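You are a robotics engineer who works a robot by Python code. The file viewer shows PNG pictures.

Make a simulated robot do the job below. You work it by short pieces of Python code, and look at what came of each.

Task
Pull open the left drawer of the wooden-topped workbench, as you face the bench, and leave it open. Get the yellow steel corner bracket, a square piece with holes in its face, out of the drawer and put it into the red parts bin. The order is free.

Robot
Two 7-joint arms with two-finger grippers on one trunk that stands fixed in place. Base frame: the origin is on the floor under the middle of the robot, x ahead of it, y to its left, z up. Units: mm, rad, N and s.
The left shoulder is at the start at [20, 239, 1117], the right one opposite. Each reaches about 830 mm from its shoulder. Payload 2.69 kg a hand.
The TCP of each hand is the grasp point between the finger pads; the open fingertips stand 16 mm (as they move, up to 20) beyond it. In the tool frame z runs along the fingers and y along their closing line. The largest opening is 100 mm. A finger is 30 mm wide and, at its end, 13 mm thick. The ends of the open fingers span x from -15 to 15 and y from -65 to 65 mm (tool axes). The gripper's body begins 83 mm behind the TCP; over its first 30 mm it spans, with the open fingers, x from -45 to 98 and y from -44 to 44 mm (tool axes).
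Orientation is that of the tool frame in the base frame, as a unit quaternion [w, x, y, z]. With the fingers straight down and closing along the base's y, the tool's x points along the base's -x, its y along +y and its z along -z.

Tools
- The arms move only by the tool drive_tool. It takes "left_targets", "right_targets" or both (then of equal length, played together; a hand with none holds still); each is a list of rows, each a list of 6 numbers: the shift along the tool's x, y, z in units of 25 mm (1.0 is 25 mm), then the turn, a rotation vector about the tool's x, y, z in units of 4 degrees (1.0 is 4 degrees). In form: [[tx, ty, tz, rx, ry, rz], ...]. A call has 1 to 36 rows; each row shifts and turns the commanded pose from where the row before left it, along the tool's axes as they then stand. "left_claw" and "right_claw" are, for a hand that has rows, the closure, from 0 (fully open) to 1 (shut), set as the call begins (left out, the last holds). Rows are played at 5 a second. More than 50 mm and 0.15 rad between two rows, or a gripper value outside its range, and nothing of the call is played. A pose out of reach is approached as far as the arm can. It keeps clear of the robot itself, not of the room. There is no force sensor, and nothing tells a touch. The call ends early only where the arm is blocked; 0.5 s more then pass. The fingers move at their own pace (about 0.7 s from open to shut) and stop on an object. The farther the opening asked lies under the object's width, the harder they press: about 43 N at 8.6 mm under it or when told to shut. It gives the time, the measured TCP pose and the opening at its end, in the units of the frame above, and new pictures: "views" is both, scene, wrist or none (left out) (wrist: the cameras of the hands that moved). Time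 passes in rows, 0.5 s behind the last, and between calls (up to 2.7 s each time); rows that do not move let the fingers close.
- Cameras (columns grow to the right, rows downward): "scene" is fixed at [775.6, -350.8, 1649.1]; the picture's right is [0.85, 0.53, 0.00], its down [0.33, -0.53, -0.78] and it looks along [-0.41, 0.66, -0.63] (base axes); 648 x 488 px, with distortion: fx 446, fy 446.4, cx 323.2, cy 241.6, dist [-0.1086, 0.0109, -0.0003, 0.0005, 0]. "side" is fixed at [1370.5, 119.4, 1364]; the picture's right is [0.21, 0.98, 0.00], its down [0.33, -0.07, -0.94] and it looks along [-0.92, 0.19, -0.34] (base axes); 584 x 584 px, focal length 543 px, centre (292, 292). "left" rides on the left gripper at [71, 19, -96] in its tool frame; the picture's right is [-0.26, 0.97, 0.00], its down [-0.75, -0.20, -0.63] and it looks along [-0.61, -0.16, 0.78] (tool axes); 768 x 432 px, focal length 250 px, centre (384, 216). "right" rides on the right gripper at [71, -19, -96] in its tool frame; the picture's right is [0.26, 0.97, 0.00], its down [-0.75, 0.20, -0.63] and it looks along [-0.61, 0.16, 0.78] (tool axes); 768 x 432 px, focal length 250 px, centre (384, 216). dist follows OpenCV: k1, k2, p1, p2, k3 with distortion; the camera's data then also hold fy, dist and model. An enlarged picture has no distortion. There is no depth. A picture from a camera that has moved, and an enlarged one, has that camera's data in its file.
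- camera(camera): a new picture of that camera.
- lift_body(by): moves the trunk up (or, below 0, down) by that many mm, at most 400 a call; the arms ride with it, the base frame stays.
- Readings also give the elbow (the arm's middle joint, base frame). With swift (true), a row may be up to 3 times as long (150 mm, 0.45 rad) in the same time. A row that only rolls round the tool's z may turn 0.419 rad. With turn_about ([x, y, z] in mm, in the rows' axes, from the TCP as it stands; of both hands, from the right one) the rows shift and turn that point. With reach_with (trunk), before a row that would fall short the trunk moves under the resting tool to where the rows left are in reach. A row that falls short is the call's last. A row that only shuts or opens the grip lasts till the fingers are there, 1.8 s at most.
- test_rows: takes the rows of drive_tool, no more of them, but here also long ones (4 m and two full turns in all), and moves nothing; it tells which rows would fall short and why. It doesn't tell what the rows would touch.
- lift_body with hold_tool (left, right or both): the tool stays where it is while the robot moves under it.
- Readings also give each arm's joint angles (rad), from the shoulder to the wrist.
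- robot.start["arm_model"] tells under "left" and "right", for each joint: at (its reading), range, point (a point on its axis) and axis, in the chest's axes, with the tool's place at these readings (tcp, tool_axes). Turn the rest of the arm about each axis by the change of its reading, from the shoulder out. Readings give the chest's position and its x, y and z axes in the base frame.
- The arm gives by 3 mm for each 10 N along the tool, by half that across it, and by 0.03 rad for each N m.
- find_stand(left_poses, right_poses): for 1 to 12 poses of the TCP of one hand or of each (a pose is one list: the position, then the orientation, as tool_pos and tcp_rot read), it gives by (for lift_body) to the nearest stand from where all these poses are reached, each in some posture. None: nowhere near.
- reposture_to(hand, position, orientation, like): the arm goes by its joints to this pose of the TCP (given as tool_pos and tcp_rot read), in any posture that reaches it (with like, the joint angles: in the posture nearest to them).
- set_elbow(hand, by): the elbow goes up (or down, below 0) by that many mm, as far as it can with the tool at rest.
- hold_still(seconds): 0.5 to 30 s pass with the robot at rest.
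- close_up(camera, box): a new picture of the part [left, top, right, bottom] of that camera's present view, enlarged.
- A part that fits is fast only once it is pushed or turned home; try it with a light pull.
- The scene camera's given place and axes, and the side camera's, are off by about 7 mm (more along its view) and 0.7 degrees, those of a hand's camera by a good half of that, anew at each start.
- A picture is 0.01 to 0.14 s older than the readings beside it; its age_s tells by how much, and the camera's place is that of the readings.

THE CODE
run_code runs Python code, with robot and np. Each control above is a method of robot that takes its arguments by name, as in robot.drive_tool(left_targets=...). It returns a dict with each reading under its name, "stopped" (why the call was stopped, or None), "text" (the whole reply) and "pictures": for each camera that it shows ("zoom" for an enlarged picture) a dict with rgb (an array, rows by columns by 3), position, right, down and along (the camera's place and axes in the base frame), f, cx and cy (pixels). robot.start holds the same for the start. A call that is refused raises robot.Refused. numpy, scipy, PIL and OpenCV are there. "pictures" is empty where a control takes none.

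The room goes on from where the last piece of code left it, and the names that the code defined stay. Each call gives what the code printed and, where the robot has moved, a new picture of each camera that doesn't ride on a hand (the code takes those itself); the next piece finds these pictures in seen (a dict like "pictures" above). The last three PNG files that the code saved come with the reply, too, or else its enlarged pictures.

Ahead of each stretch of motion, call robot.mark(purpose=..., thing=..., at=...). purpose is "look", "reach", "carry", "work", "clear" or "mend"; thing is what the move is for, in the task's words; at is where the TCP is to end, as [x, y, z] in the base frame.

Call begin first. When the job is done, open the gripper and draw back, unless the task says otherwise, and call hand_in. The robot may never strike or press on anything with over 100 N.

Request:
begin()

```text
The code runs in /workdir/runs/start0.
time_s: 0.0
left_tool_pos: [291.2, 417.6, 1262.7]
left_tcp_rot: [-0.005, 0.0, 1.0, -0.001]
left_width: 99.9
left_joint angles: [3.0, -0.23, -0.932, 1.623, 0.257, -1.616, -0.916]
left_elbow: [84.9, 188.7, 1431.4]
right_tool_pos: [363.5, 43.2, 1321.4]
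right_tcp_rot: [0.001, 0.001, 1.0, -0.001]
right_width: 99.9
right_joint angles: [2.62, -0.127, 1.264, 0.808, 2.62, 1.984, -2.14]
right_elbow: [185.3, -171.0, 1385.0]
trunk travel left (down, up): [-344.0, 346.0]
chest position: [19.1, 0.2, 1115.6]
chest axes: [[0.9999, 0.0003, -0.0172], [-0.0003, 1.0, 0.0], [0.0172, 0.0001, 0.9999]]
at 0 s; pictures: scene, side
```

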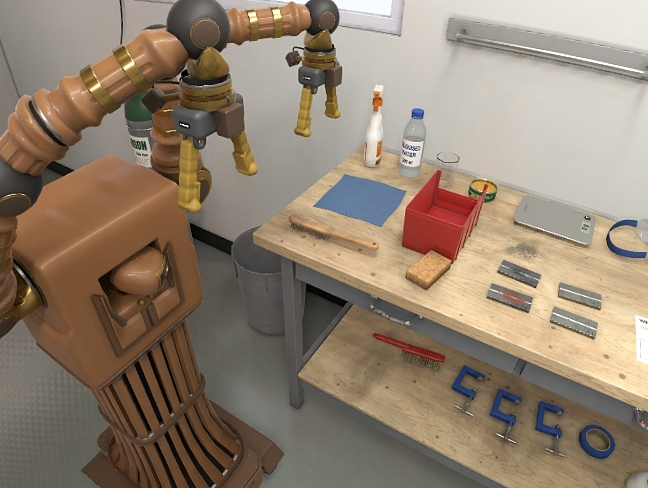

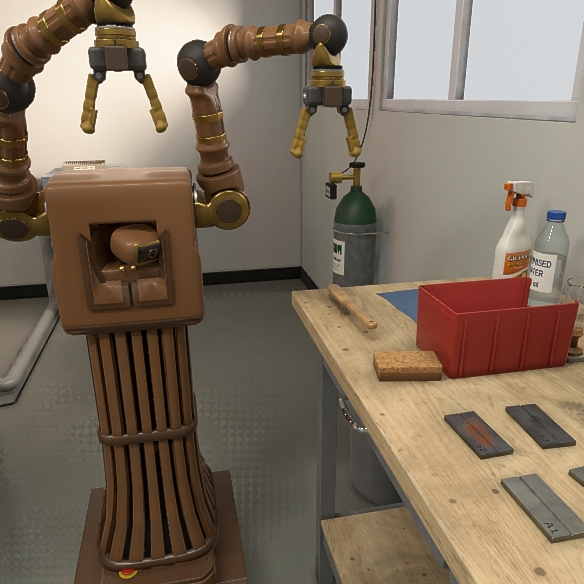

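```python
import json
print(robot.start.keys())
print(robot.start['arm_model'])
for k,v in robot.start['pictures'].items():
    print(k,{a:b for a,b in v.items() if a!='rgb'})
r=robot.close_up(camera='scene',box=[270,230,480,390])
print({a:b for a,b in r['pictures']['zoom'].items() if a!='rgb'})
r=robot.close_up(camera='side',box=[270,300,470,500])
r=robot.close_up(camera='scene',box=[448,288,648,488])
```

```text
dict_keys(['stopped', 'text', 'time_s', 'left_tool_pos', 'left_tcp_rot', 'left_width', 'left_joint angles', 'left_elbow', 'right_tool_pos', 'right_tcp_rot', 'right_width', 'right_joint angles', 'right_elbow', 'trunk travel left (down, up)', 'chest position', 'chest axes', 'pictures', 'arm_model'])
{'left': {'at': [3.00057, -0.23091, -0.93201, 1.62298, 0.25726, -1.61652, -0.91577], 'range': [[-1.15192, 2.96706], [-0.40143, 2.56563], [-2.56563, 2.56563], [0.03491, 2.51327], [-2.86234, 2.86234], [-2.00713, 2.00713], [-3.00197, 3.00197]], 'point': [[0.8, 169.7, 0.5], [0.8, 238.8, 0.5], [12.4, 216.6, 93.9], [57.8, 188.1, 315.1], [120.1, 257.9, 349.3], [243.0, 418.3, 361.1], [244.3, 418.2, 306.1]], 'axis': [[0.0, -1.0, 0.0], [-0.9923, 0.0, 0.1236], [-0.1203, 0.229, -0.966], [-0.7798, 0.5804, 0.2347], [-0.6073, -0.7923, -0.0582], [0.7928, -0.6091, 0.0199], [-0.0234, 0.0023, 0.9997]], 'slides': [False, False, False, False, False, False, False], 'tcp': [247.8, 417.8, 156.2], 'tool_axes': [[-0.9997, -0.0001, -0.0234], [0.0, 1.0, -0.0023], [0.0234, -0.0023, -0.9997]]}, 'right': {'at': [2.61939, -0.12793, 1.26414, 0.80739, 2.61904, 1.98409, -2.14047], 'range': [[-1.15192, 2.96706], [-0.40143, 2.56563], [-2.56563, 2.56563], [0.03491, 2.51327], [-2.86234, 2.86234], [-2.00713, 2.00713], [-3.00197, 3.00197]], 'point': [[0.8, -169.8, 0.4], [0.8, -238.9, 0.4], [47.2, -226.5, 84.4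], [161.6, -169.8, 272.8], [213.4, -112.9, 336.3], [310.6, 43.2, 420.8], [312.5, 43.1, 365.8]], 'axis': [[0.0, -1.0, 0.0], [0.8751, 0.0, -0.4839], [0.4799, 0.1276, 0.868], [-0.8529, 0.2994, 0.4276], [0.4802, 0.7714, 0.4176], [-0.8413, 0.5397, -0.0296], [0.0345, -0.001, -0.9994]], 'slides': [False, False, False, False, False, False, False], 'tcp': [317.6, 43.0, 215.9], 'tool_axes': [[-0.9994, 0.0004, -0.0345], [0.0004, 1.0, -0.001], [0.0345, -0.001, -0.9994]]}}
scene {'position': array([ 775.6, -350.8, 1649.1]), 'right': array([0.85  , 0.5269, 0.    ]), 'down': array([ 0.331, -0.534, -0.778]), 'along': array([-0.4099,  0.6613, -0.6282]), 'f': 446.0, 'cx': 323.2, 'cy': 241.6, 'fy': 446.4, 'dist': array([-0.1086,  0.0109, -0.0003,  0.0005,  0.    ]), 'model': 'radial', 'age_s': 0.037}
right {'position': array([ 292.1,   23.7, 1417.4]), 'right': array([-2.585e-01,  9.660e-01, -8.000e-04]), 'down': array([0.7502, 0.2013, 0.6298]), 'along': array([ 0.6085,  0.1623, -0.7767]), 'f': 250.2, 'cx': 384.0, 'cy': 216.0, 'age_s': 0.022}
left {'position': array([ 221.2,  436.8, 1358.6]), 'right': array([ 0.2579,  0.9662, -0.0062]), 'down': array([ 0.7575, -0.1982,  0.622 ]), 'along': array([ 0.5997, -0.1651, -0.783 ]), 'f': 250.2, 'cx': 384.0, 'cy': 216.0, 'age_s': 0.023}
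side {'position': array([1370.5,  119.4, 1364. ]), 'right': array([0.2065, 0.9784, 0.    ]), 'down': array([ 0.3325, -0.0702, -0.9405]), 'along': array([-0.9202,  0.1942, -0.3398]), 'f': 543.4, 'cx': 292.0, 'cy': 292.0, 'age_s': 0.042}
{'position': array([ 775.6, -350.8, 1649.1]), 'right': array([0.85  , 0.5269, 0.    ]), 'down': array([ 0.331, -0.534, -0.778]), 'along': array([-0.4099,  0.6613, -0.6282]), 'f': 1326.0, 'cx': 165.0, 'cy': 34.7, 'age_s': 0.037}
at 0 s; pictures: 002_zoom.png, 003_zoom.png, 004_zoom.png
```

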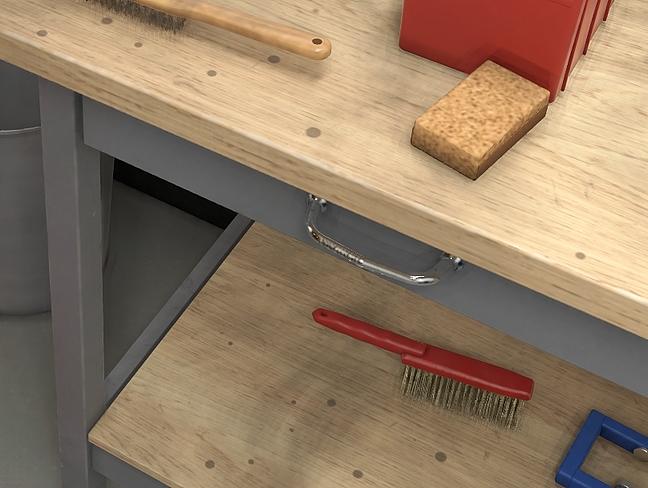

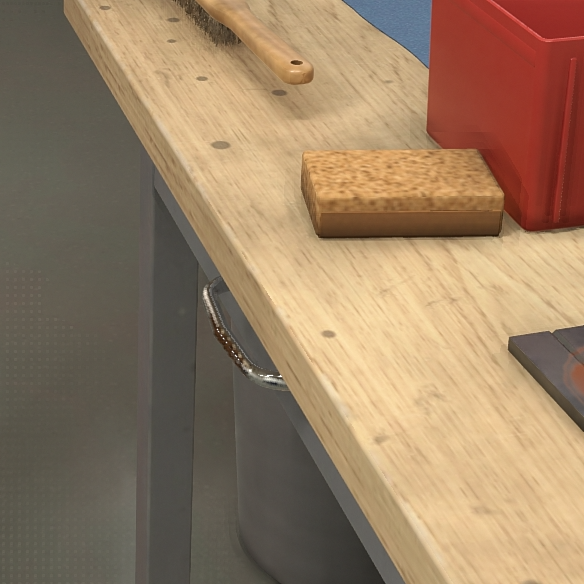

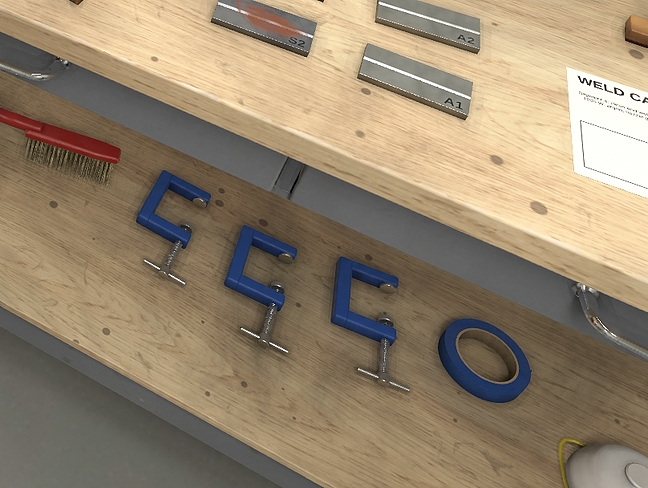

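```python
from PIL import Image
import cv2
P0={}
for c in ['left','right','scene','side']:
    P0[c]=robot.camera(camera=c)['pictures'][c]
Image.fromarray(P0['left']['rgb']).resize((1536,864),Image.LANCZOS).save('l.png')
Image.fromarray(P0['right']['rgb']).resize((1536,864),Image.LANCZOS).save('r.png')
Image.fromarray(P0['scene']['rgb']).resize((1296,976),Image.LANCZOS).save('s.png')
```

```text
at 0 s; pictures: l.png, r.png, s.png
```

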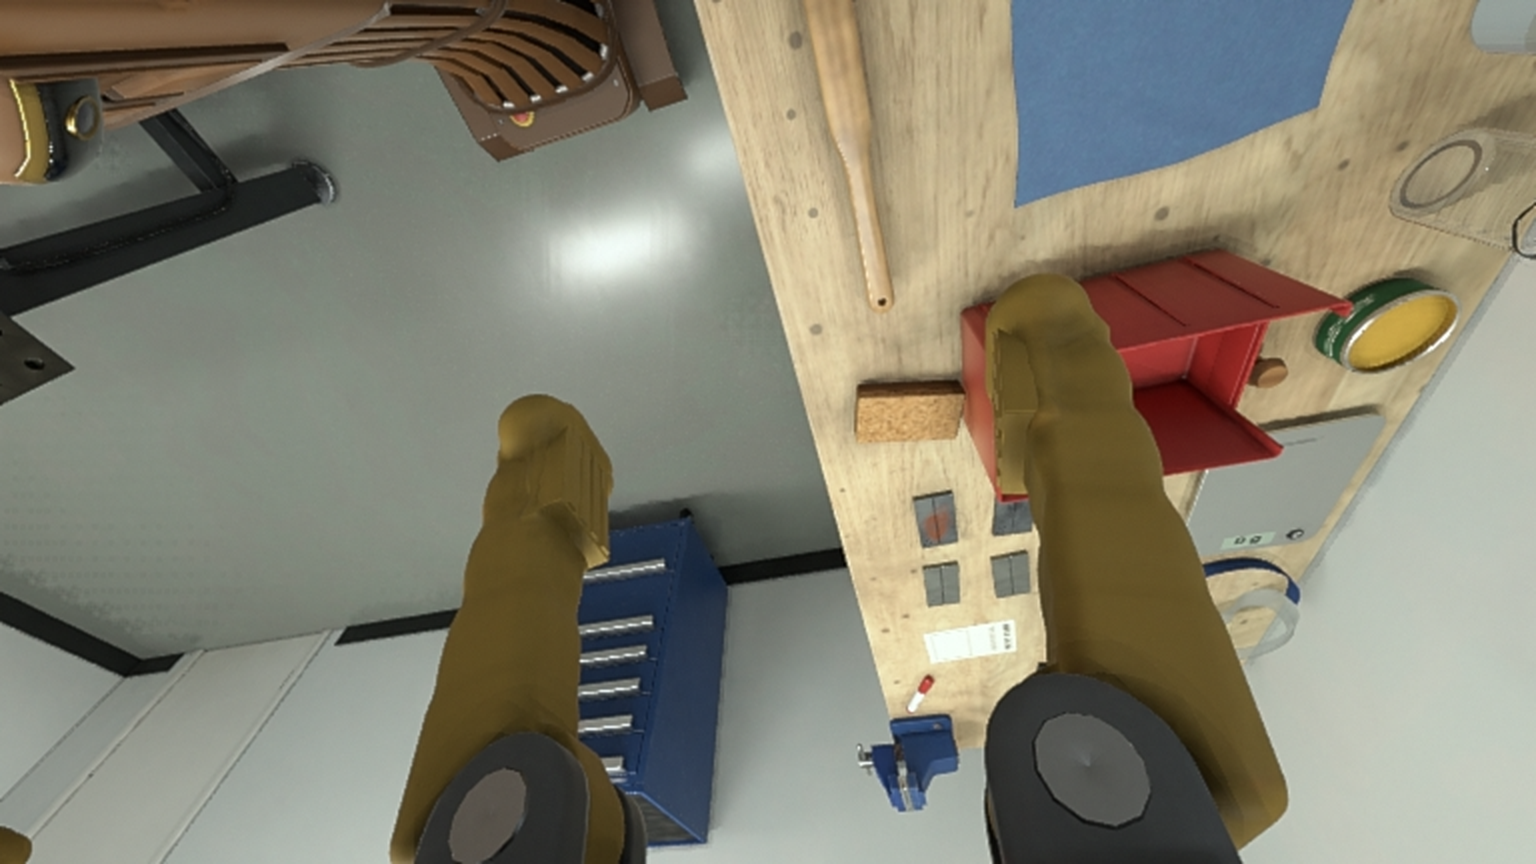

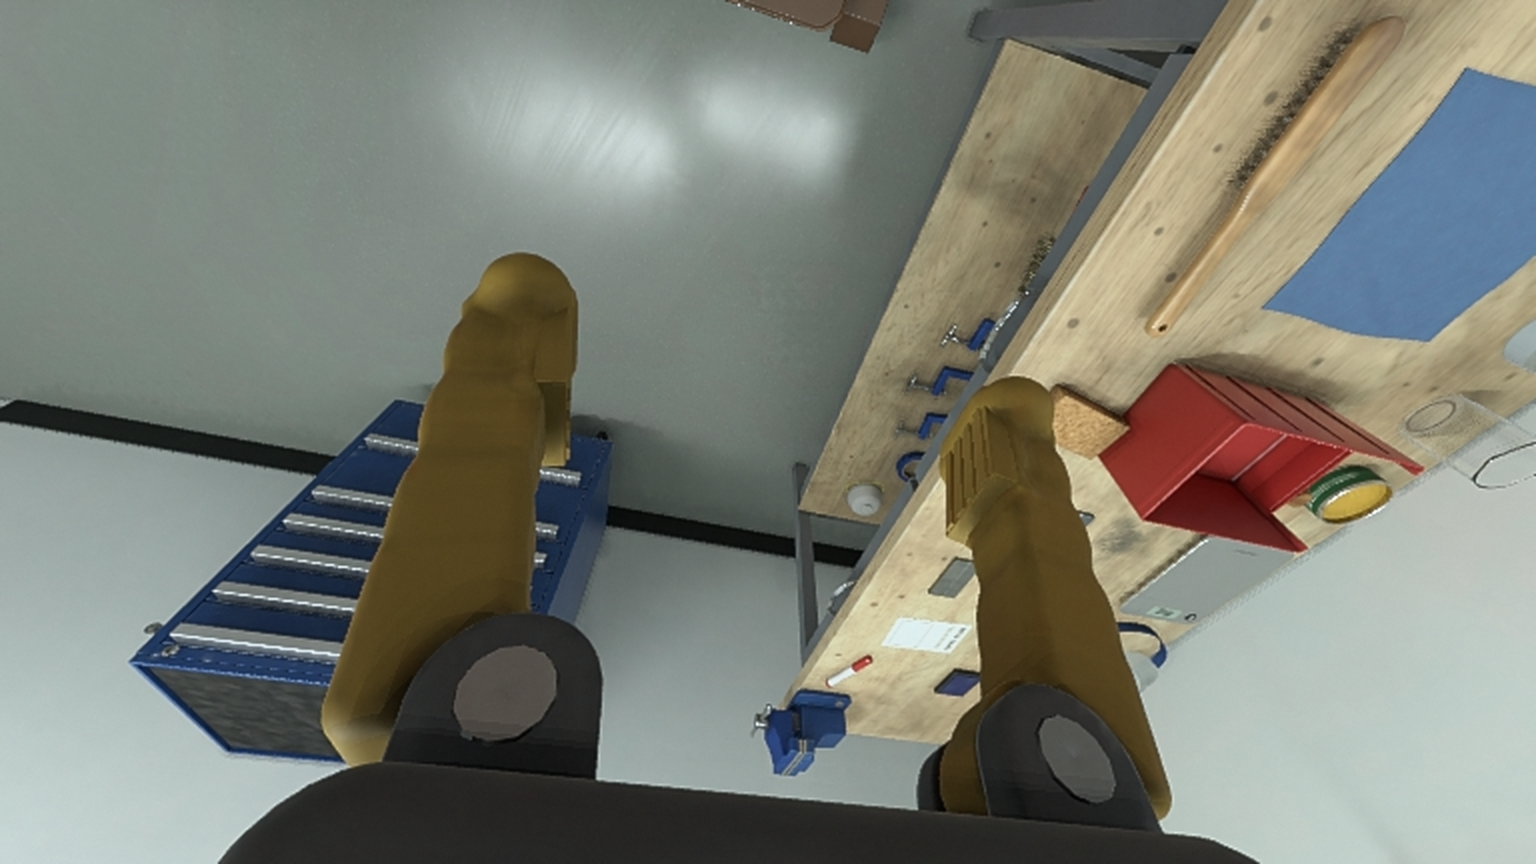

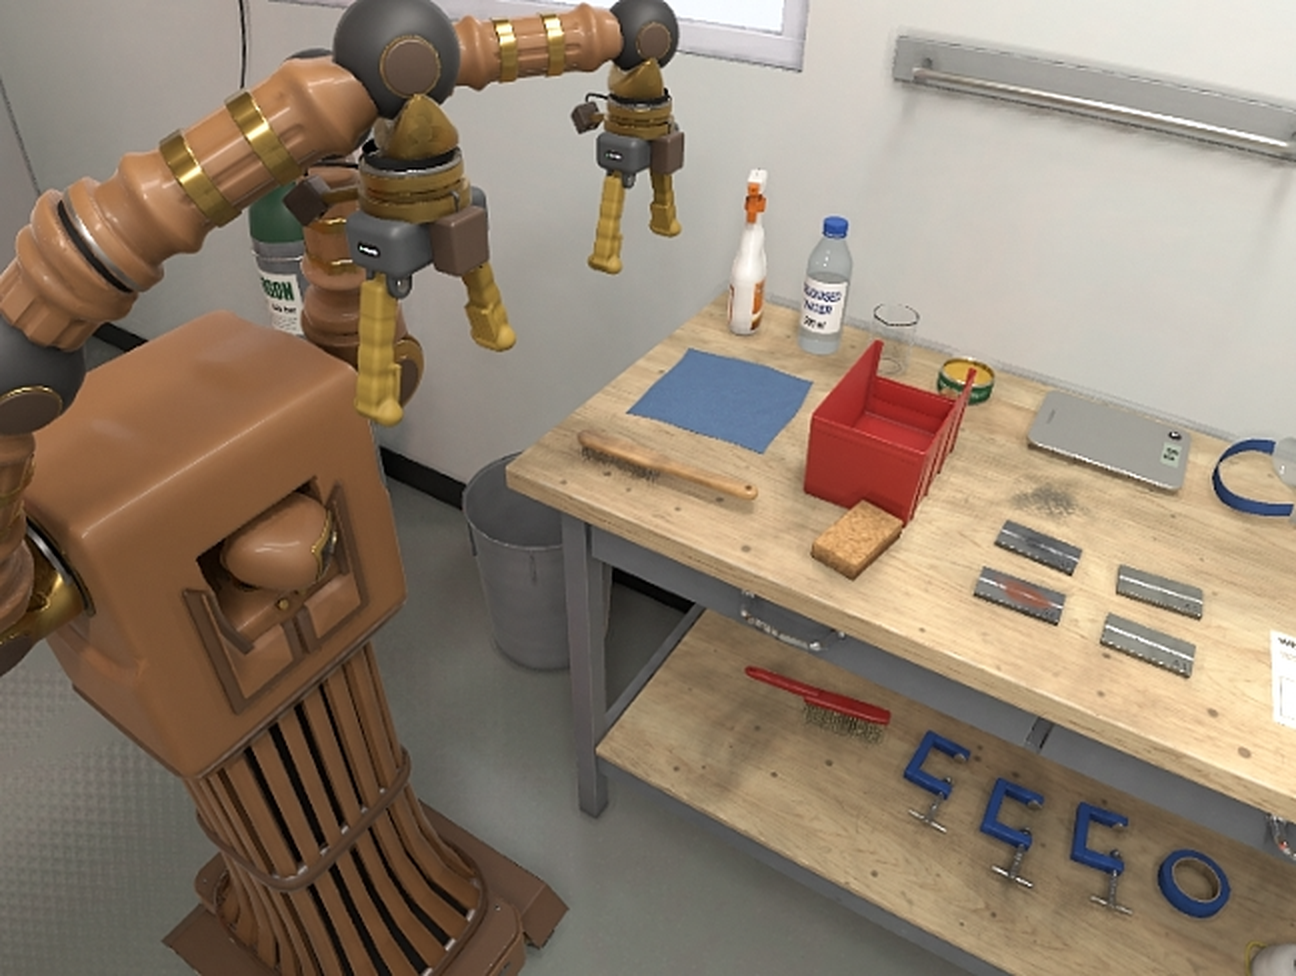

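```python
def ray(p,u,v):
    f=p['f'];fy=p.get('fy',f)
    if 'dist' in p and p['dist'] is not None:
        K=np.array([[f,0,p['cx']],[0,fy,p['cy']],[0,0,1.]])
        x,y=cv2.undistortPointsIter(np.array([[[u,v]]],float),K,np.array(p['dist'],float),None,None,(3,100,1e-9))[0,0]
    else:
        x=(u-p['cx'])/f;y=(v-p['cy'])/fy
    d=x*np.array(p['right'])+y*np.array(p['down'])+np.array(p['along'])
    return np.array(p['position'],float),d/np.linalg.norm(d)
def tri(*obs):
    A=np.zeros((3,3));b=np.zeros(3);rs=[]
    for p,u,v in obs:
        o,d=ray(p,u,v);M=np.eye(3)-np.outer(d,d);A+=M;b+=M@o;rs.append((o,M))
    X=np.linalg.solve(A,b)
    return X.round(1),[round(float(np.linalg.norm(M@(X-o))),1) for o,M in rs]
def onplane(p,u,v,val,ax=2):
    o,d=ray(p,u,v);return (o+d*(val-o[ax])/d[ax]).round(1)
def proj(p,X):
    X=np.array(X,float)-p['position'];z=X@p['along'];x=X@p['right']/z;y=X@p['down']/z
    if 'dist' in p and p['dist'] is not None:
        k1,k2,p1,p2,k3=p['dist'];r2=x*x+y*y;s=1+k1*r2+k2*r2*r2+k3*r2**3
        x,y=x*s+2*p1*x*y+p2*(r2+2*x*x),y*s+p1*(r2+2*y*y)+2*p2*x*y
    return np.array([p['cx']+p['f']*x,p['cy']+p.get('fy',p['f'])*y])
def zoom(c,box,name=None):
    z=robot.close_up(camera=c,box=box)['pictures']['zoom']
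    if name: Image.fromarray(z['rgb']).save(name)
    return z
Zs=zoom('scene',[350,275,450,350],'a.png')
Zd=zoom('side',[310,370,400,460],'b.png')
Zr=zoom('right',[450,120,578,192],'c.png')
```

```text
at 0 s; pictures: a.png, b.png, c.png
```

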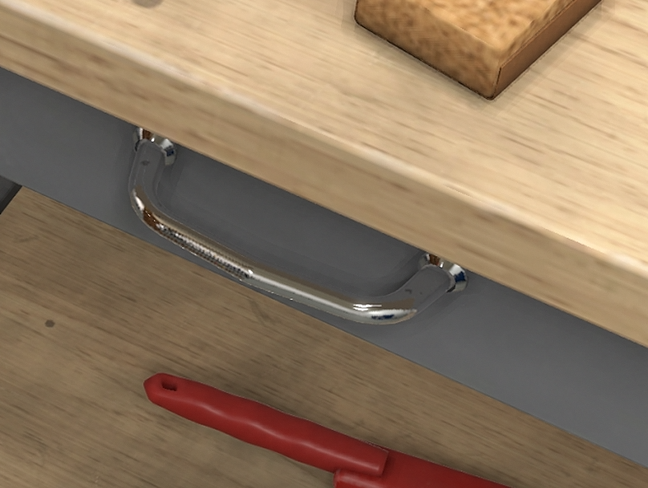

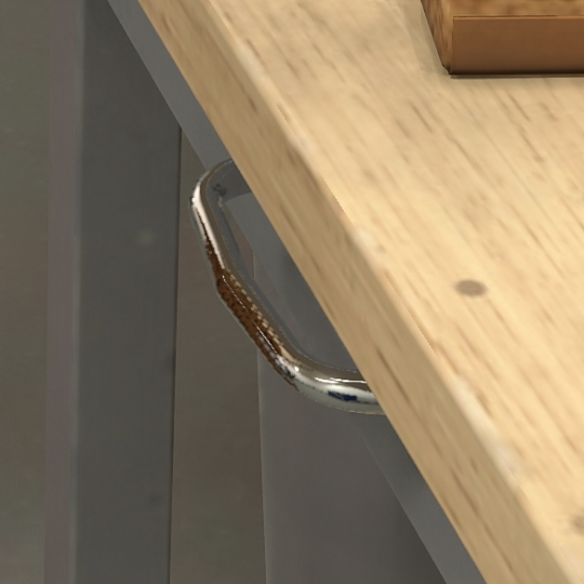

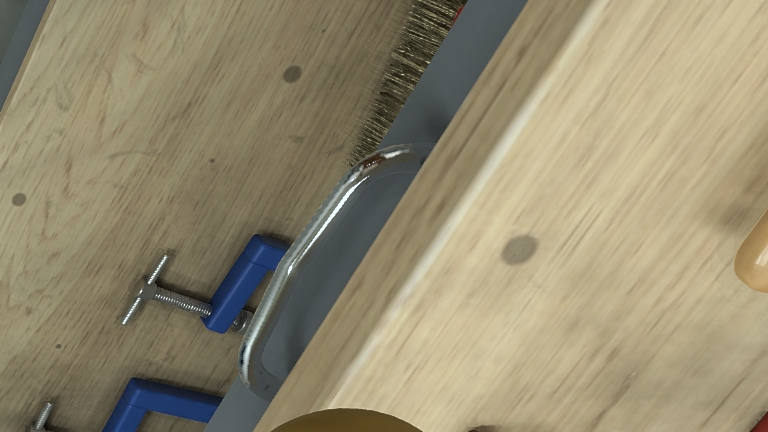

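```python
Z1=zoom('scene',[270,230,480,390]);Z2=zoom('side',[270,300,470,500])
Z3=zoom('left',[350,80,542,188],'a.png');Z4=zoom('right',[490,90,682,198],'b.png')
Z5=zoom('left',[380,170,572,278],'c.png')
L,R,S,D=P0['left'],P0['right'],P0['scene'],P0['side']
print('knot',tri((Z1,313,132),(Z2,220,145),(Zr,519,250),(L,408-.25,164.5-.25)))
print('knot',tri((Zr,519,250),(L,408-.25,164.5-.25)))
print('knot',tri((Z1,313,132),(Z2,220,145)))
print('knot2',tri((Z1,580,255),(Z2,328,334),(L,421,244.8)))
print('hole',tri((Z1,317,42),(Z2,297,62),(L,440.8,150.3),(R,580.8,163.3)))
print('hbendL',tri((Zs,143,205),(Zd,204,200),(Zr,362,170)))
print('hbendR',tri((Zs,385,312),(Zd,318,388),(Zr,250,368)))
```

```text
knot (array([454.6, 417.8, 895.3]), [14.1, 3.2, 8.0, 4.4])
knot (array([453.8, 420.7, 904.6]), [0.1, 0.1])
knot (array([449.4, 415.6, 889.1]), [8.1, 8.1])
knot2 (array([687.8, 402.8, 893.2]), [12.8, 7.1, 6.9])
hole (array([422.2, 481. , 935.4]), [13.8, 4.2, 4.8, 6.3])
hbendL (array([468.1, 406.9, 791.1]), [13.6, 4.0, 9.9])
hbendR (array([571.9, 409.7, 790.4]), [15.1, 4.2, 11.3])
at 0 s; pictures: a.png, b.png, c.png
```

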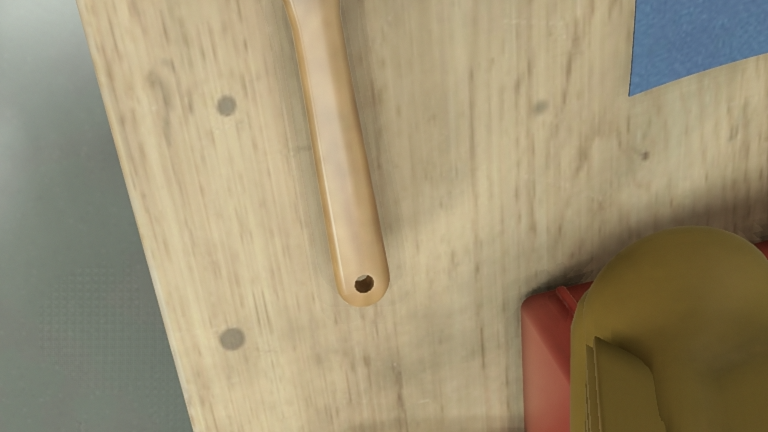

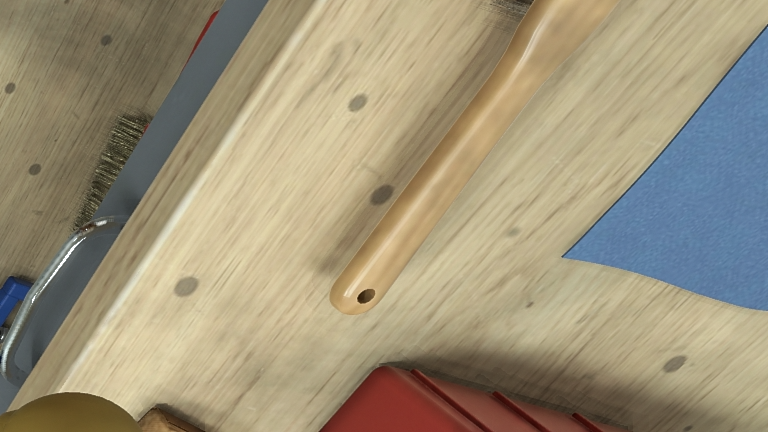

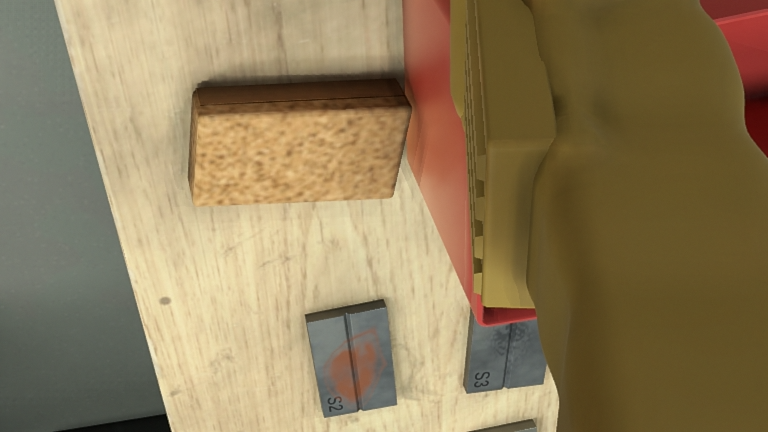

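```python
B1=zoom('scene',[380,150,540,270],'a.png');B2=zoom('side',[400,230,584,414],'b.png');B3=zoom('right',[520,150,744,276],'c.png')
```

```text
at 0 s; pictures: a.png, b.png, c.png
```

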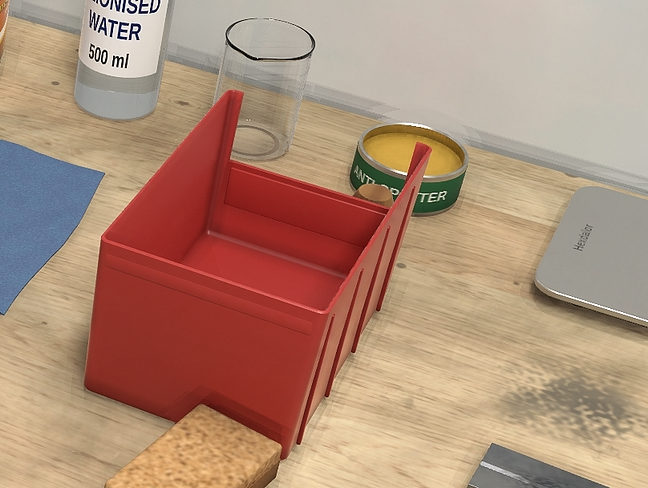

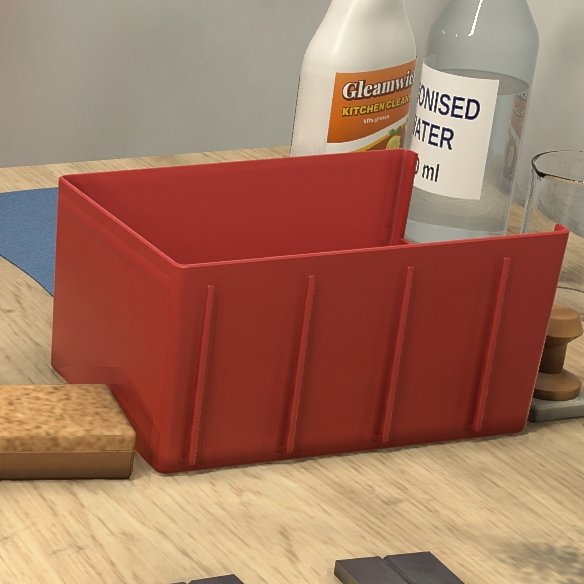

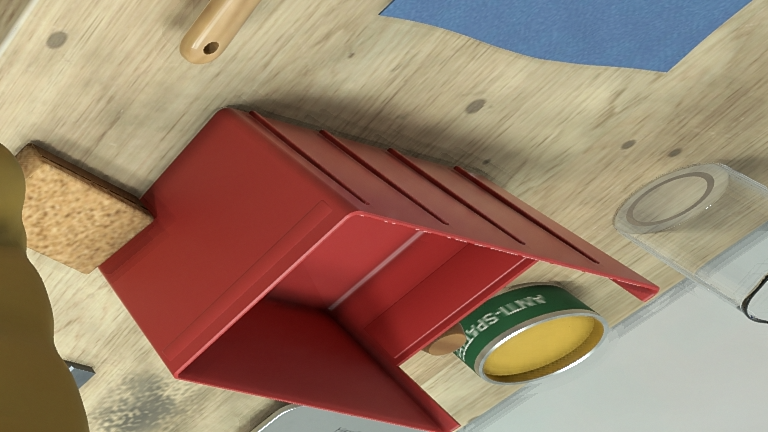

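```python
from scipy.optimize import least_squares
from scipy.spatial.transform import Rotation as Rot
obs={
'K1':[('S',Z1,313,132),('D',Z2,220,145),('L',Z3,232,339),('R',Z4,186,286),('R',Zr,519,250)],
'K2':[('S',Z1,580,255),('D',Z2,328,334),('L',Z5,165,300)],
'K3':[('S',Z1,211,73),('D',Z2,201,78),('L',Z3,226,105),('R',Z4,357,102)],
'K4':[('S',Z1,275,59),('D',Z2,279,92),('R',Z4,381,194)],
'K6':[('S',Z1,107,21),('D',Z2,173,19),('L',L,397.5,20),('R',R,635,49.5)],
'K8':[('L',Z3,645,156),('R',Z4,529,304)],
'K9':[('L',L,580.5,106.5),('R',Z4,675,364)],
'Kc':[('L',Z3,629,96),('R',Z4,562,257),('S',S,380.5,226.5)],
'hole':[('S',Z1,317,42),('D',Z2,297,62),('L',Z3,364,284),('R',Z4,366,296)],
'c1':[('S',Z1,413,123),('D',Z2,303,153),('L',Z5,198,106)],
'c2':[('S',Z1,488,60),('D',Z2,476,150),('L',Z5,411,105),('R',B3,153,219)],
'c3':[('S',Z1,549,92),('D',Z2,503,205),('L',Z5,394,197),('R',B3,88,273)],
'c4':[('S',Z1,475,155),('D',Z2,318,211),('L',Z5,194,206)],
'b1':[('S',B1,102,238),('D',B2,61,178),('R',B3,357,212)],
'b2':[('S',B1,326,315),('D',B2,183,267),('R',B3,177,377),('L',Z5,479,324)],
'b3':[('S',B1,229,90),('D',B2,411,150),('R',B3,659,288),('L',L,675,152)],
'b4':[('S',B1,431,148),('D',B2,569,231),('R',B3,459,428),('L',L,640.5,225.5)],
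}
cams=['S','D','L','R']
sig={'S':(7,.7),'D':(7,.7),'L':(4,.4),'R':(4,.4)}
def adj(p,c):
    q=dict(p);Rm=Rot.from_rotvec(np.radians(c[3:])).as_matrix()
    q['position']=np.array(p['position'])+c[:3]
    for k in('right','down','along'):q[k]=Rm@np.array(p[k])
    return q
names=list(obs)
X0=np.array([tri(*[(p,u,v) for _,p,u,v in obs[n]])[0] for n in names])
def res(x):
    C=dict(zip(cams,x[:24].reshape(4,6)));X=x[24:].reshape(-1,3);r=[]
    for c in cams:r+=list(C[c][:3]/sig[c][0]*1.5)+list(C[c][3:]/sig[c][1]*1.5)
    for n,Xi in zip(names,X):
        for c,p,u,v in obs[n]:
            s=max(1.,p['f']/P0[{'S':'scene','D':'side','L':'left','R':'right'}[c]]['f']*0.45)
            r+=list((proj(adj(p,C[c]),Xi)-[u,v])/s)
    zs=np.array([Xi[2] for n,Xi in zip(names,X) if n[0]=='K']);r+=list((zs-zs.mean())/.5)
    zs=np.array([Xi[2] for n,Xi in zip(names,X) if n[0]=='b']);r+=list((zs-zs.mean())/1)
    return np.array(r)
sol=least_squares(res,np.r_[np.zeros(24),X0.ravel()],loss='soft_l1')
C=dict(zip(cams,sol.x[:24].reshape(4,6)))
np.set_printoptions(suppress=True,precision=2,linewidth=150)
print(C);print(np.abs(res(sol.x)).max(),res(sol.x).std())
for n,X in zip(names,sol.x[24:].reshape(-1,3)):print(n,X)
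aS=lambda p:adj(p,C['S']);aD=lambda p:adj(p,C['D']);aL=lambda p:adj(p,C['L']);aR=lambda p:adj(p,C['R'])
print('hbendL',tri((aS(Zs),143,205),(aD(Zd),204,200),(aR(Zr),362,170)))
print('hbendR',tri((aS(Zs),385,312),(aD(Zd),318,388),(aR(Zr),250,368)))
```

```text
{'S': array([-1.04,  3.96, -0.1 ,  0.96, -0.51,  0.19]), 'D': array([ 1.27,  1.52, -0.02, -0.1 ,  0.02, -0.05]), 'L': array([-0.93, -0.02,  0.06, -0.01,  0.07, -0.04]), 'R': array([ 0.85, -1.7 , -0.02, -0.14,  0.24, -0.33])}
4.582646329728283 0.928963048600387
K1 [456.25 420.38 898.35]
K2 [688.84 407.97 898.51]
K3 [346.13 440.23 898.38]
K4 [383.25 487.35 898.43]
K6 [227.49 452.11 898.39]
K8 [415.72 616.97 898.35]
K9 [425.53 732.63 898.44]
Kc [387.26 609.39 898.55]
hole [424.23 483.77 939.02]
c1 [528.43 450.81 922.65]
c2 [552.81 555.94 926.34]
c3 [612.5  545.25 924.27]
c4 [592.   437.68 921.81]
b1 [ 467.24  559.71 1023.5 ]
b2 [ 615.33  559.55 1023.7 ]
b3 [ 468.64  792.27 1023.71]
b4 [ 610.37  794.01 1023.54]
hbendL (array([471.4, 410.4, 795.5]), [2.4, 1.3, 1.6])
hbendR (array([575.1, 413.2, 795. ]), [0.5, 0.4, 0.6])
at 0 s; pictures: none, as the robot has not moved
```

```python
print('edge L',[onplane(aL(Z3),u,v,898) for u,v in[(77,0),(191,430)]],[onplane(aL(Z5),u,v,898) for u,v in[(56,0),(171,430)]], onplane(aL(L),447,360,898))
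print('edge top S',[onplane(aS(Zs),u,v,898) for u,v in[(0,10),(647,272)]])
print('corner',onplane(aS(S),253,234,898),onplane(aD(D),292,293,898))
for z in (795,):
  print('bar S',[onplane(aS(Zs),u,v,z) for u,v in[(152,148),(143,205),(175,233),(250,273),(330,302),(385,312),(440,275)]])
  print('bar D',[onplane(aD(Zd),u,v,z) for u,v in[(228,172),(204,200),(222,270),(250,320),(285,365),(318,388),(370,395)]])
  print('bar R',[onplane(aR(Zr),u,v,z) for u,v in[(420,154),(362,170),(320,220),(287,268),(258,325),(250,368),(265,390)]])
# low edge of the top, drawer-front lower edge
def lineint(p1,a1,b1,p2,a2,b2):
    o1,d1=ray(p1,*a1);_,e1=ray(p1,*b1);o2,d2=ray(p2,*a2);_,e2=ray(p2,*b2)
    n1=np.cross(d1,e1);n2=np.cross(d2,e2);out=[]
    for x in (400,600):
        A=np.array([n1,n2,[1,0,0]]);out.append(np.linalg.solve(A,[n1@o1,n2@o2,x]))
    return out
print('top low edge',[onplane(aS(Zs),u,v,388,1) for u,v in[(0,66),(647,345)]])
print('front low edge',[onplane(aS(Zs),u,v,440,1) for u,v in[(20,186),(647,467)]])
print('front low edge',[onplane(aD(Zd),u,v,440,1) for u,v in[(110,10),(457,583)]])
print('front ends',[onplane(aS(Z1),u,v,440,1) for u,v in[(84,143),(84,95)]], onplane(aS(S),513,371,440,1))
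Za=zoom('scene',[240,220,340,295],'a.png');Zb=zoom('scene',[480,330,560,390],'b.png')
```

```text
edge L [array([290.6, 389.7, 898. ]), array([504. , 388.3, 898. ])] [array([461.1, 390.4, 898. ]), array([821.6, 389.5, 898. ])] [1404.5  397.3  898. ]
edge top S [array([411.8, 382.8, 898. ]), array([670.4, 388.9, 898. ])]
corner [101.9 386.8 898. ] [117.5 386.  898. ]
bar S [array([457.2, 443.5, 795. ]), array([468.8, 412.4, 795. ]), array([486.8, 405.6, 795. ]), array([521.8, 402.5, 795. ]), array([555.1, 405.9, 795. ]), array([575.6, 413. , 795. ]), array([586.4, 443. , 795. ])]
bar D [array([458.7, 422.6, 795. ]), array([472.9, 410.6, 795. ]), array([511.6, 404.4, 795. ]), array([538.5, 404.5, 795. ]), array([562.3, 407.3, 795. ]), array([574.9, 412.8, 795. ]), array([581.2, 425.8, 795. ])]
bar R [array([459.9, 429.9, 795. ]), array([472.8, 409.7, 795. ]), array([498.4, 404.7, 795. ]), array([523.2, 403. , 795. ]), array([553. , 405.4, 795. ]), array([574.9, 413.7, 795. ]), array([584., 427., 795.])]
top low edge [array([411. , 388. , 863.3]), array([677.5, 388. , 864.4])]
front low edge [array([399.4, 440. , 742.3]), array([683.7, 440. , 744. ])]
front low edge [array([262.4, 440. , 746.5]), array([617. , 440. , 756.7])]
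front ends [array([205.8, 440. , 743.3]), array([207.5, 440. , 807.4])] [844.8 440.  756.6]
at 0 s; pictures: a.png, b.png
```

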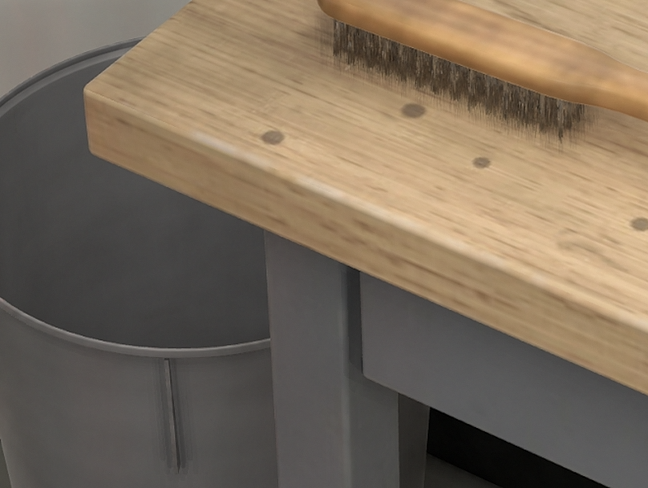

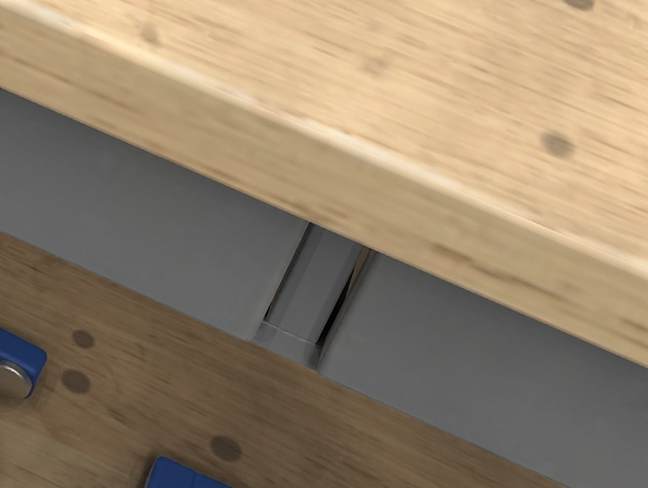

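```python
print('chest corners',tri((aS(S),201,300),(aD(D),203,322)),tri((aS(S),95,389),(aD(D),67,332)),tri((aS(S),176,183),(aD(D),191,178)))
def Q(q): return Rot.from_quat([q[1],q[2],q[3],q[0]])
def toq(Rr):
    q=Rr.as_quat();return [float(q[3]),float(q[0]),float(q[1]),float(q[2])]
def rows_from(p0,R0,poses):
    rows=[];p=np.array(p0,float);Rc=R0
    for q,Rq in poses:
        t=Rc.inv().apply(np.array(q,float)-p)/25;w=np.degrees((Rc.inv()*Rq).as_rotvec())/4
        rows.append([float(v) for v in np.r_[t,w]]);p=np.array(q,float);Rc=Rq
    return rows
def hR(yaw,pitch,flip=False):
    # fingers toward +y, yawed toward +x, pitched down; closing line in the vertical plane
    a,b=np.radians([yaw,pitch])
    z=np.array([np.sin(a)*np.cos(b),np.cos(a)*np.cos(b),-np.sin(b)])
    x=np.array([-np.cos(a),np.sin(a),0.])
    if flip:x=-x
    return Rot.from_matrix(np.c_[x,np.cross(z,x),z])
def hR2(yaw,pitch,flip=False):
    # closing line square to the bar (x)
    a,b=np.radians([yaw,pitch])
    y=np.array([0,np.sin(b),np.cos(b)]);z0=np.array([0,np.cos(b),-np.sin(b)])
    z=np.cos(a)*z0+np.sin(a)*np.array([1.,0,0])
    if flip:y=-y
    return Rot.from_matrix(np.c_[np.cross(y,z),y,z])
st=robot.start
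p0=np.array(st['left_tool_pos']);R0=Q(st['left_tcp_rot'])
H=np.array([522,403,795.])
for yaw,pitch,fl in [(0,20,False),(20,20,False),(30,25,False),(20,20,True)]:
    Rh=hR2(yaw,pitch,fl);z=Rh.apply([0,0,1])
    poses=[(H-z*120+[0,0,20],Rh),(H,Rh),(H-[0,150,0],Rh),(H-[0,250,0],Rh),(H-[0,350,0],Rh)]
    r=robot.test_rows(left_targets=rows_from(p0,R0,poses))
    print(yaw,pitch,fl,r)
```

```text
chest corners (array([108.3, 161.6, 835.2]), [0.2, 0.2]) (array([ 102.8, -158.6,  835.7]), [0.5, 0.5]) (array([ 122.5,  153. , 1189. ]), [2.8, 2.8])
0 20 False {'stopped': None, 'text': "left hand would fall short: row 1, 4, 5 (row 1: the arm would meet the robot's body; short by 412.0 mm and 1.047 rad; no clear posture reaches the last pose from here; with reach_with the robot looks for a place from which the rows are in reach)", 'left hand would fall short': "row 1, 4, 5 (row 1: the arm would meet the robot's body; short by 412.0 mm and 1.047 rad; no clear posture reaches the last pose from here; with reach_with the robot looks for a place from which the rows are in reach)", 'pictures': {}}
20 20 False {'stopped': None, 'text': "left hand would fall short: row 1, 2, 5 (row 1: the arm would meet the robot's body; short by 397.0 mm and 1.082 rad; no clear posture reaches the last pose from here; it does with the tool turned by [-0.349, 0.0, -0.384] rad about the base axes; with reach_with the robot looks for a place from which the rows are in reach)", 'left hand would fall short': "row 1, 2, 5 (row 1: the arm would meet the robot's body; short by 397.0 mm and 1.082 rad; no clear posture reaches the last pose from here; it does with the tool turned by [-0.349, 0.0, -0.384] rad about the base axes; with reach_with the robot looks for a place from which the rows are in reach)", 'pictures':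 {}}
30 25 False {'stopped': None, 'text': "left hand would fall short: row 1, 2 (row 1: the arm would meet the robot's body; short by 360.0 mm and 0.995 rad; no clear posture reaches the last pose from here; it does with the tool turned by [0.0, -0.105, -0.244] rad about the base axes; with reach_with the robot looks for a place from which the rows are in reach)", 'left hand would fall short': "row 1, 2 (row 1: the arm would meet the robot's body; short by 360.0 mm and 0.995 rad; no clear posture reaches the last pose from here; it does with the tool turned by [0.0, -0.105, -0.244] rad about the base axes; with reach_with the robot looks for a place from which the rows are in reach)", 'pictures': {}}
20 20 True {'stopped': None, 'text': "left hand would fall short: row 1, 2, 3, 4, 5 (row 1: the arm would meet the robot's body; short by 354.0 mm and 2.234 rad; no clear posture reaches the last pose from here; it does with the tool turned by [0.0, -0.087, -0.244] rad about the base axes; with reach_with the robot looks for a place from which the rows are in reach)", 'left hand would fall short': "row 1, 2, 3, 4, 5 (row 1: the arm would meet the robot's body; short by 354.0 mm and 2.234 rad; no clear posture reaches the last pose from here; it does with the tool turned by [0.0, -0.087, -0.244] rad about the base axes; with reach_with the robot looks for a place from which the rows are in reach)", 'pictures': {}}
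at 0 s; pictures: scene, side
```

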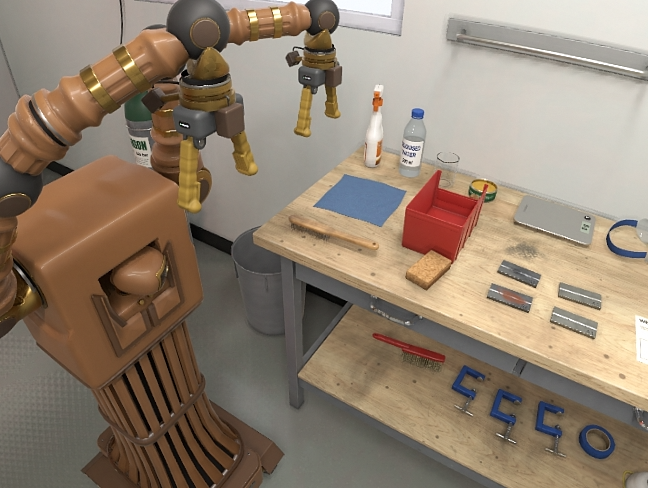

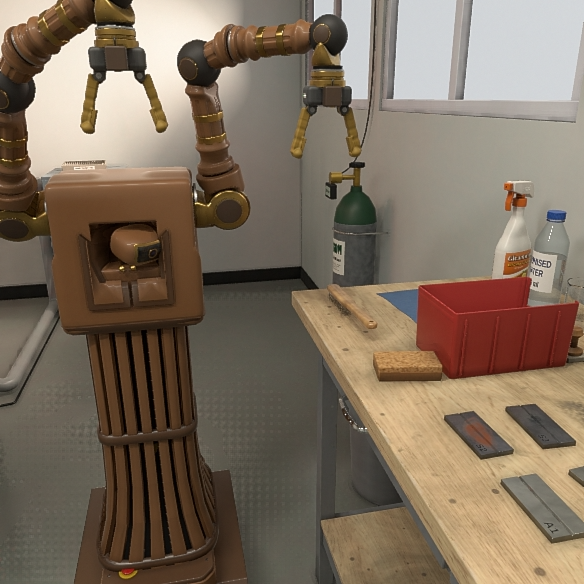

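```python
AM=robot.start['arm_model']
CH=np.array(st['chest position']);CA=np.array(st['chest axes']).T
def fk(hand,q,dz=0,ch=None,ca=None):
    m=AM[hand];Rm=np.eye(3);t=np.zeros(3);pts=[];axs=[]
    ch=CH+[0,0,dz] if ch is None else np.array(ch);ca=CA if ca is None else ca
    for i in range(7):
        a=np.array(m['axis'][i]);a=a/np.linalg.norm(a);p=np.array(m['point'][i])
        pts.append(ch+ca@(Rm@p+t));axs.append(ca@Rm@a)
        Ri=Rot.from_rotvec(a*(q[i]-m['at'][i])).as_matrix()
        t=Rm@(p-Ri@p)+t;Rm=Rm@Ri
    P=ch+ca@(Rm@np.array(m['tcp'])+t);Rt=ca@Rm@np.array(m['tool_axes']).T
    return P,Rot.from_matrix(Rt),np.array(pts),np.array(axs)
qL=np.array(st['left_joint angles']);qR=np.array(st['right_joint angles'])
P,Rt,pts,_=fk('left',qL);print(P,toq(Rt));print(pts)
P,Rt,pts,_=fk('right',qR);print(P,toq(Rt));print(pts)
print(AM['left']['tcp'])
```

```text
[ 269.52  418.37 1267.21] [0.0028651916437530817, -0.00014071274715787962, 0.9999949791380258, -0.0013463192439244031]
[[  19.86  169.9  1116.09]
 [  19.84  239.   1116.09]
 [  33.1   216.9  1209.29]
 [  82.44  188.64 1429.68]
 [ 145.31  258.5  1462.71]
 [ 268.34  418.96 1472.17]
 [ 268.67  418.84 1417.16]]
[ 340.19   43.1  1326.28] [0.008530010342290437, 0.00024329867357554219, 0.9999635794900702, -0.00013936542647742585]
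[[  19.96 -169.6  1115.99]
 [  19.98 -238.7  1115.99]
 [  67.77 -226.37 1199.22]
 [ 185.3  -169.82 1385.75]
 [ 238.16 -112.93 1448.39]
 [ 336.77   43.16 1531.28]
 [ 337.71   43.1  1476.26]]
[247.8, 417.8, 156.2]
at 0 s; pictures: none, as the robot has not moved
```

```python
def mark(p,pts,name,rad=4):
    im=p['rgb'].copy()
    for X,col in pts:
        u,v=proj(p,X);cv2.circle(im,(int(round(u)),int(round(v))),rad,col,1)
    Image.fromarray(im).save(name)
pts=[]
for T in (np.array(st['left_tool_pos']),np.array(st['right_tool_pos'])):
    for s in(-1,1):
        pts+=[(T+[0,s*50,0],(255,0,0)),(T+[0,s*57,-16],(255,0,255)),(T+[-22.5,s*50,4.7],(0,255,255))]
F1=zoom('scene',[150,60,360,218]);mark(aS(F1),pts,'a.png')
F2=zoom('side',[60,20,200,160]);mark(aD(F2),pts,'b.png')
mark(aL(L),pts[:6],'c.png')
```

```text
at 0 s; pictures: a.png, b.png, c.png
```

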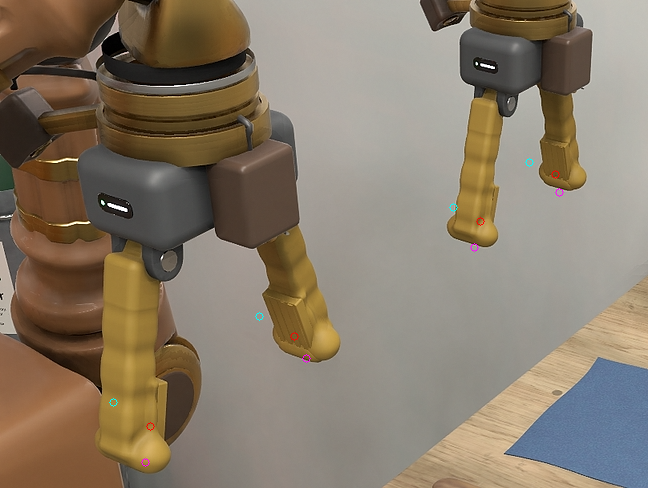

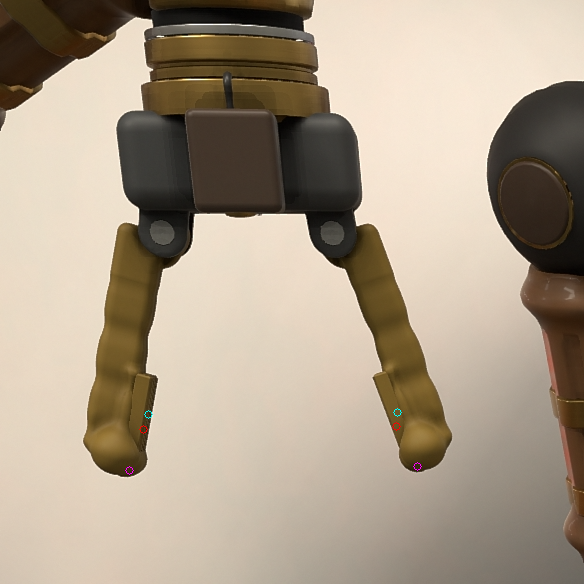

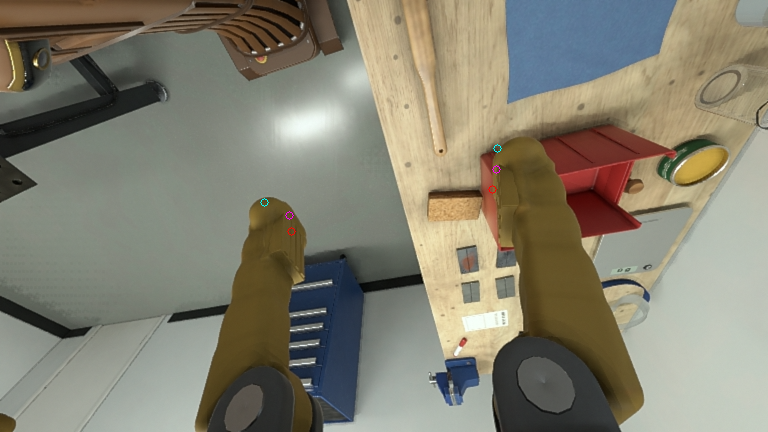

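```python
pts=[]
for h,q in(('left',qL),('right',qR)):
    P,Rt,pp,_=fk(h,q);pts+=[(x,(0,255,0)) for x in pp]+[(P,(0,255,255))]
pts+=[(st['left_tool_pos'],(255,0,0)),(st['right_tool_pos'],(255,0,0))]
F1=zoom('scene',[0,0,360,270]);mark(aS(F1),pts,'a.png')
F2=zoom('side',[0,0,380,380]);mark(aD(F2),pts,'b.png')
print(robot.start['text'])
```

```text
time_s: 0.0
left_tool_pos: [291.2, 417.6, 1262.7]
left_tcp_rot: [-0.005, 0.0, 1.0, -0.001]
left_width: 99.9
left_joint angles: [3.0, -0.23, -0.932, 1.623, 0.257, -1.616, -0.916]
left_elbow: [84.9, 188.7, 1431.4]
right_tool_pos: [363.5, 43.2, 1321.4]
right_tcp_rot: [0.001, 0.001, 1.0, -0.001]
right_width: 99.9
right_joint angles: [2.62, -0.127, 1.264, 0.808, 2.62, 1.984, -2.14]
right_elbow: [185.3, -171.0, 1385.0]
trunk travel left (down, up): [-344.0, 346.0]
chest position: [19.1, 0.2, 1115.6]
chest axes: [[0.9999, 0.0003, -0.0172], [-0.0003, 1.0, 0.0], [0.0172, 0.0001, 0.9999]]
at 0 s; pictures: a.png, b.png
```

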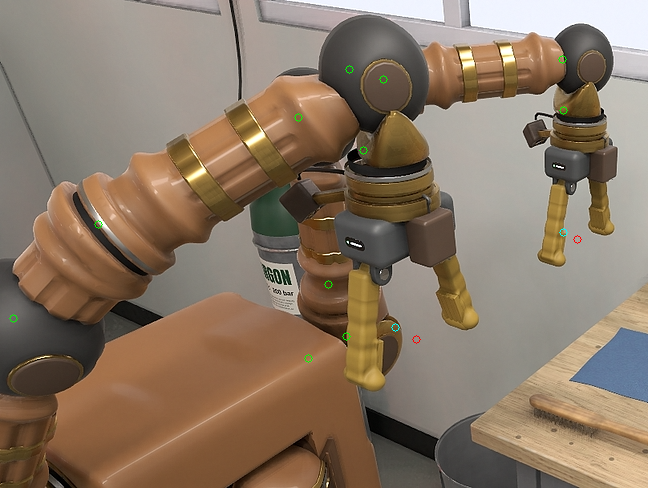

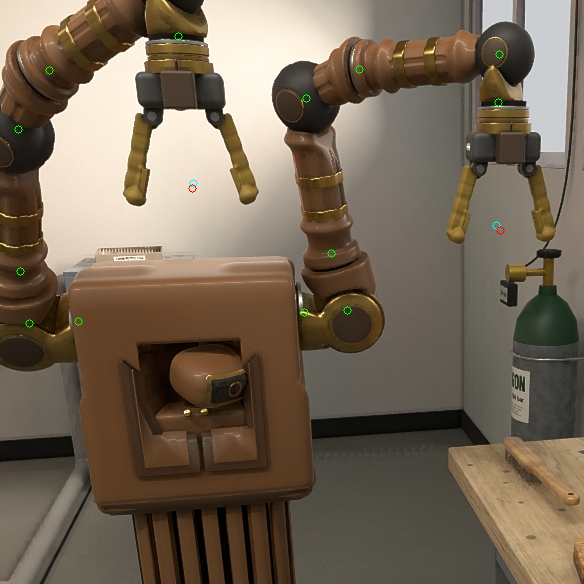

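```python
OFF=np.array([15.,0,-3])
def ik(hand,P,Rt,q0,dz=0,it=60,lim=True):
    q=np.array(q0,float);rg=np.array(AM[hand]['range'])
    for _ in range(it):
        p,r,pts,ax=fk(hand,q,dz)
        e=np.r_[(np.array(P)-OFF-p)/300,(Rt*r.inv()).as_rotvec()]
        if np.linalg.norm(e)<1e-4:break
        J=np.r_[np.cross(ax,p-pts).T/300,ax.T]
        free=np.ones(7)
        for k in range(3):
            Jf=J*free;dq=Jf.T@np.linalg.solve(Jf@Jf.T+1e-3*np.eye(6),e)
            bad=((q+dq<rg[:,0])&(dq<0))|((q+dq>rg[:,1])&(dq>0))
            if not bad.any():break
            free[bad]=0
        n=np.abs(dq).max()
        q=np.clip(q+dq*min(1,.3/max(n,1e-9)),rg[:,0],rg[:,1])
    return q,np.linalg.norm(e)
rng=np.random.default_rng(0)
def allik(hand,P,Rt,dz=0,n=60):
    rg=np.array(AM[hand]['range']);out=[]
    for _ in range(n):
        q,e=ik(hand,P,Rt,rng.uniform(rg[:,0],rg[:,1]),dz)
        if e<1e-3 and all(np.abs(q-o).max()>.35 for o in out):out.append(q)
    return sorted(out,key=lambda q:q[2])
for yaw,pitch in[(25,20)]:
  for P in (H,H-[0,300,0]):
    print(yaw,pitch,P)
    for q in allik('left',P,hR2(yaw,pitch)):
        pts=fk('left',q)[2];print(q,'elbow',pts[3].round(),'wrist',pts[5].round())
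```

```text
25 20 [522. 403. 795.]
[ 1.77  0.    0.03  1.6   1.17  1.22 -1.59] elbow [ 342.  238. 1150.] wrist [420. 228. 862.]
[ 1.76  0.1   0.13  1.6  -2.05 -1.31  1.5 ] elbow [ 341.  266. 1147.] wrist [420. 228. 862.]
[ 1.27  0.7   1.19  1.6   0.29  1.84 -2.26] elbow [ 268.  426. 1026.] wrist [420. 228. 862.]
[ 0.6   0.64  2.18  1.6   2.75 -1.82  0.3 ] elbow [187. 412. 900.] wrist [420. 228. 862.]
25 20 [522. 103. 795.]
[ 1.39 -0.22  0.86  1.04 -2.16 -1.92  1.1 ] elbow [ 321.  146. 1041.] wrist [420. -72. 862.]
[ 1.36 -0.2   0.91  1.04  0.92  1.95 -2.06] elbow [ 321.  151. 1034.] wrist [420. -72. 862.]
[ 0.55 -0.29  2.45  1.04  2.02 -1.86  0.17] elbow [197. 128. 869.] wrist [420. -72. 862.]
at 0 s; pictures: none, as the robot has not moved
```

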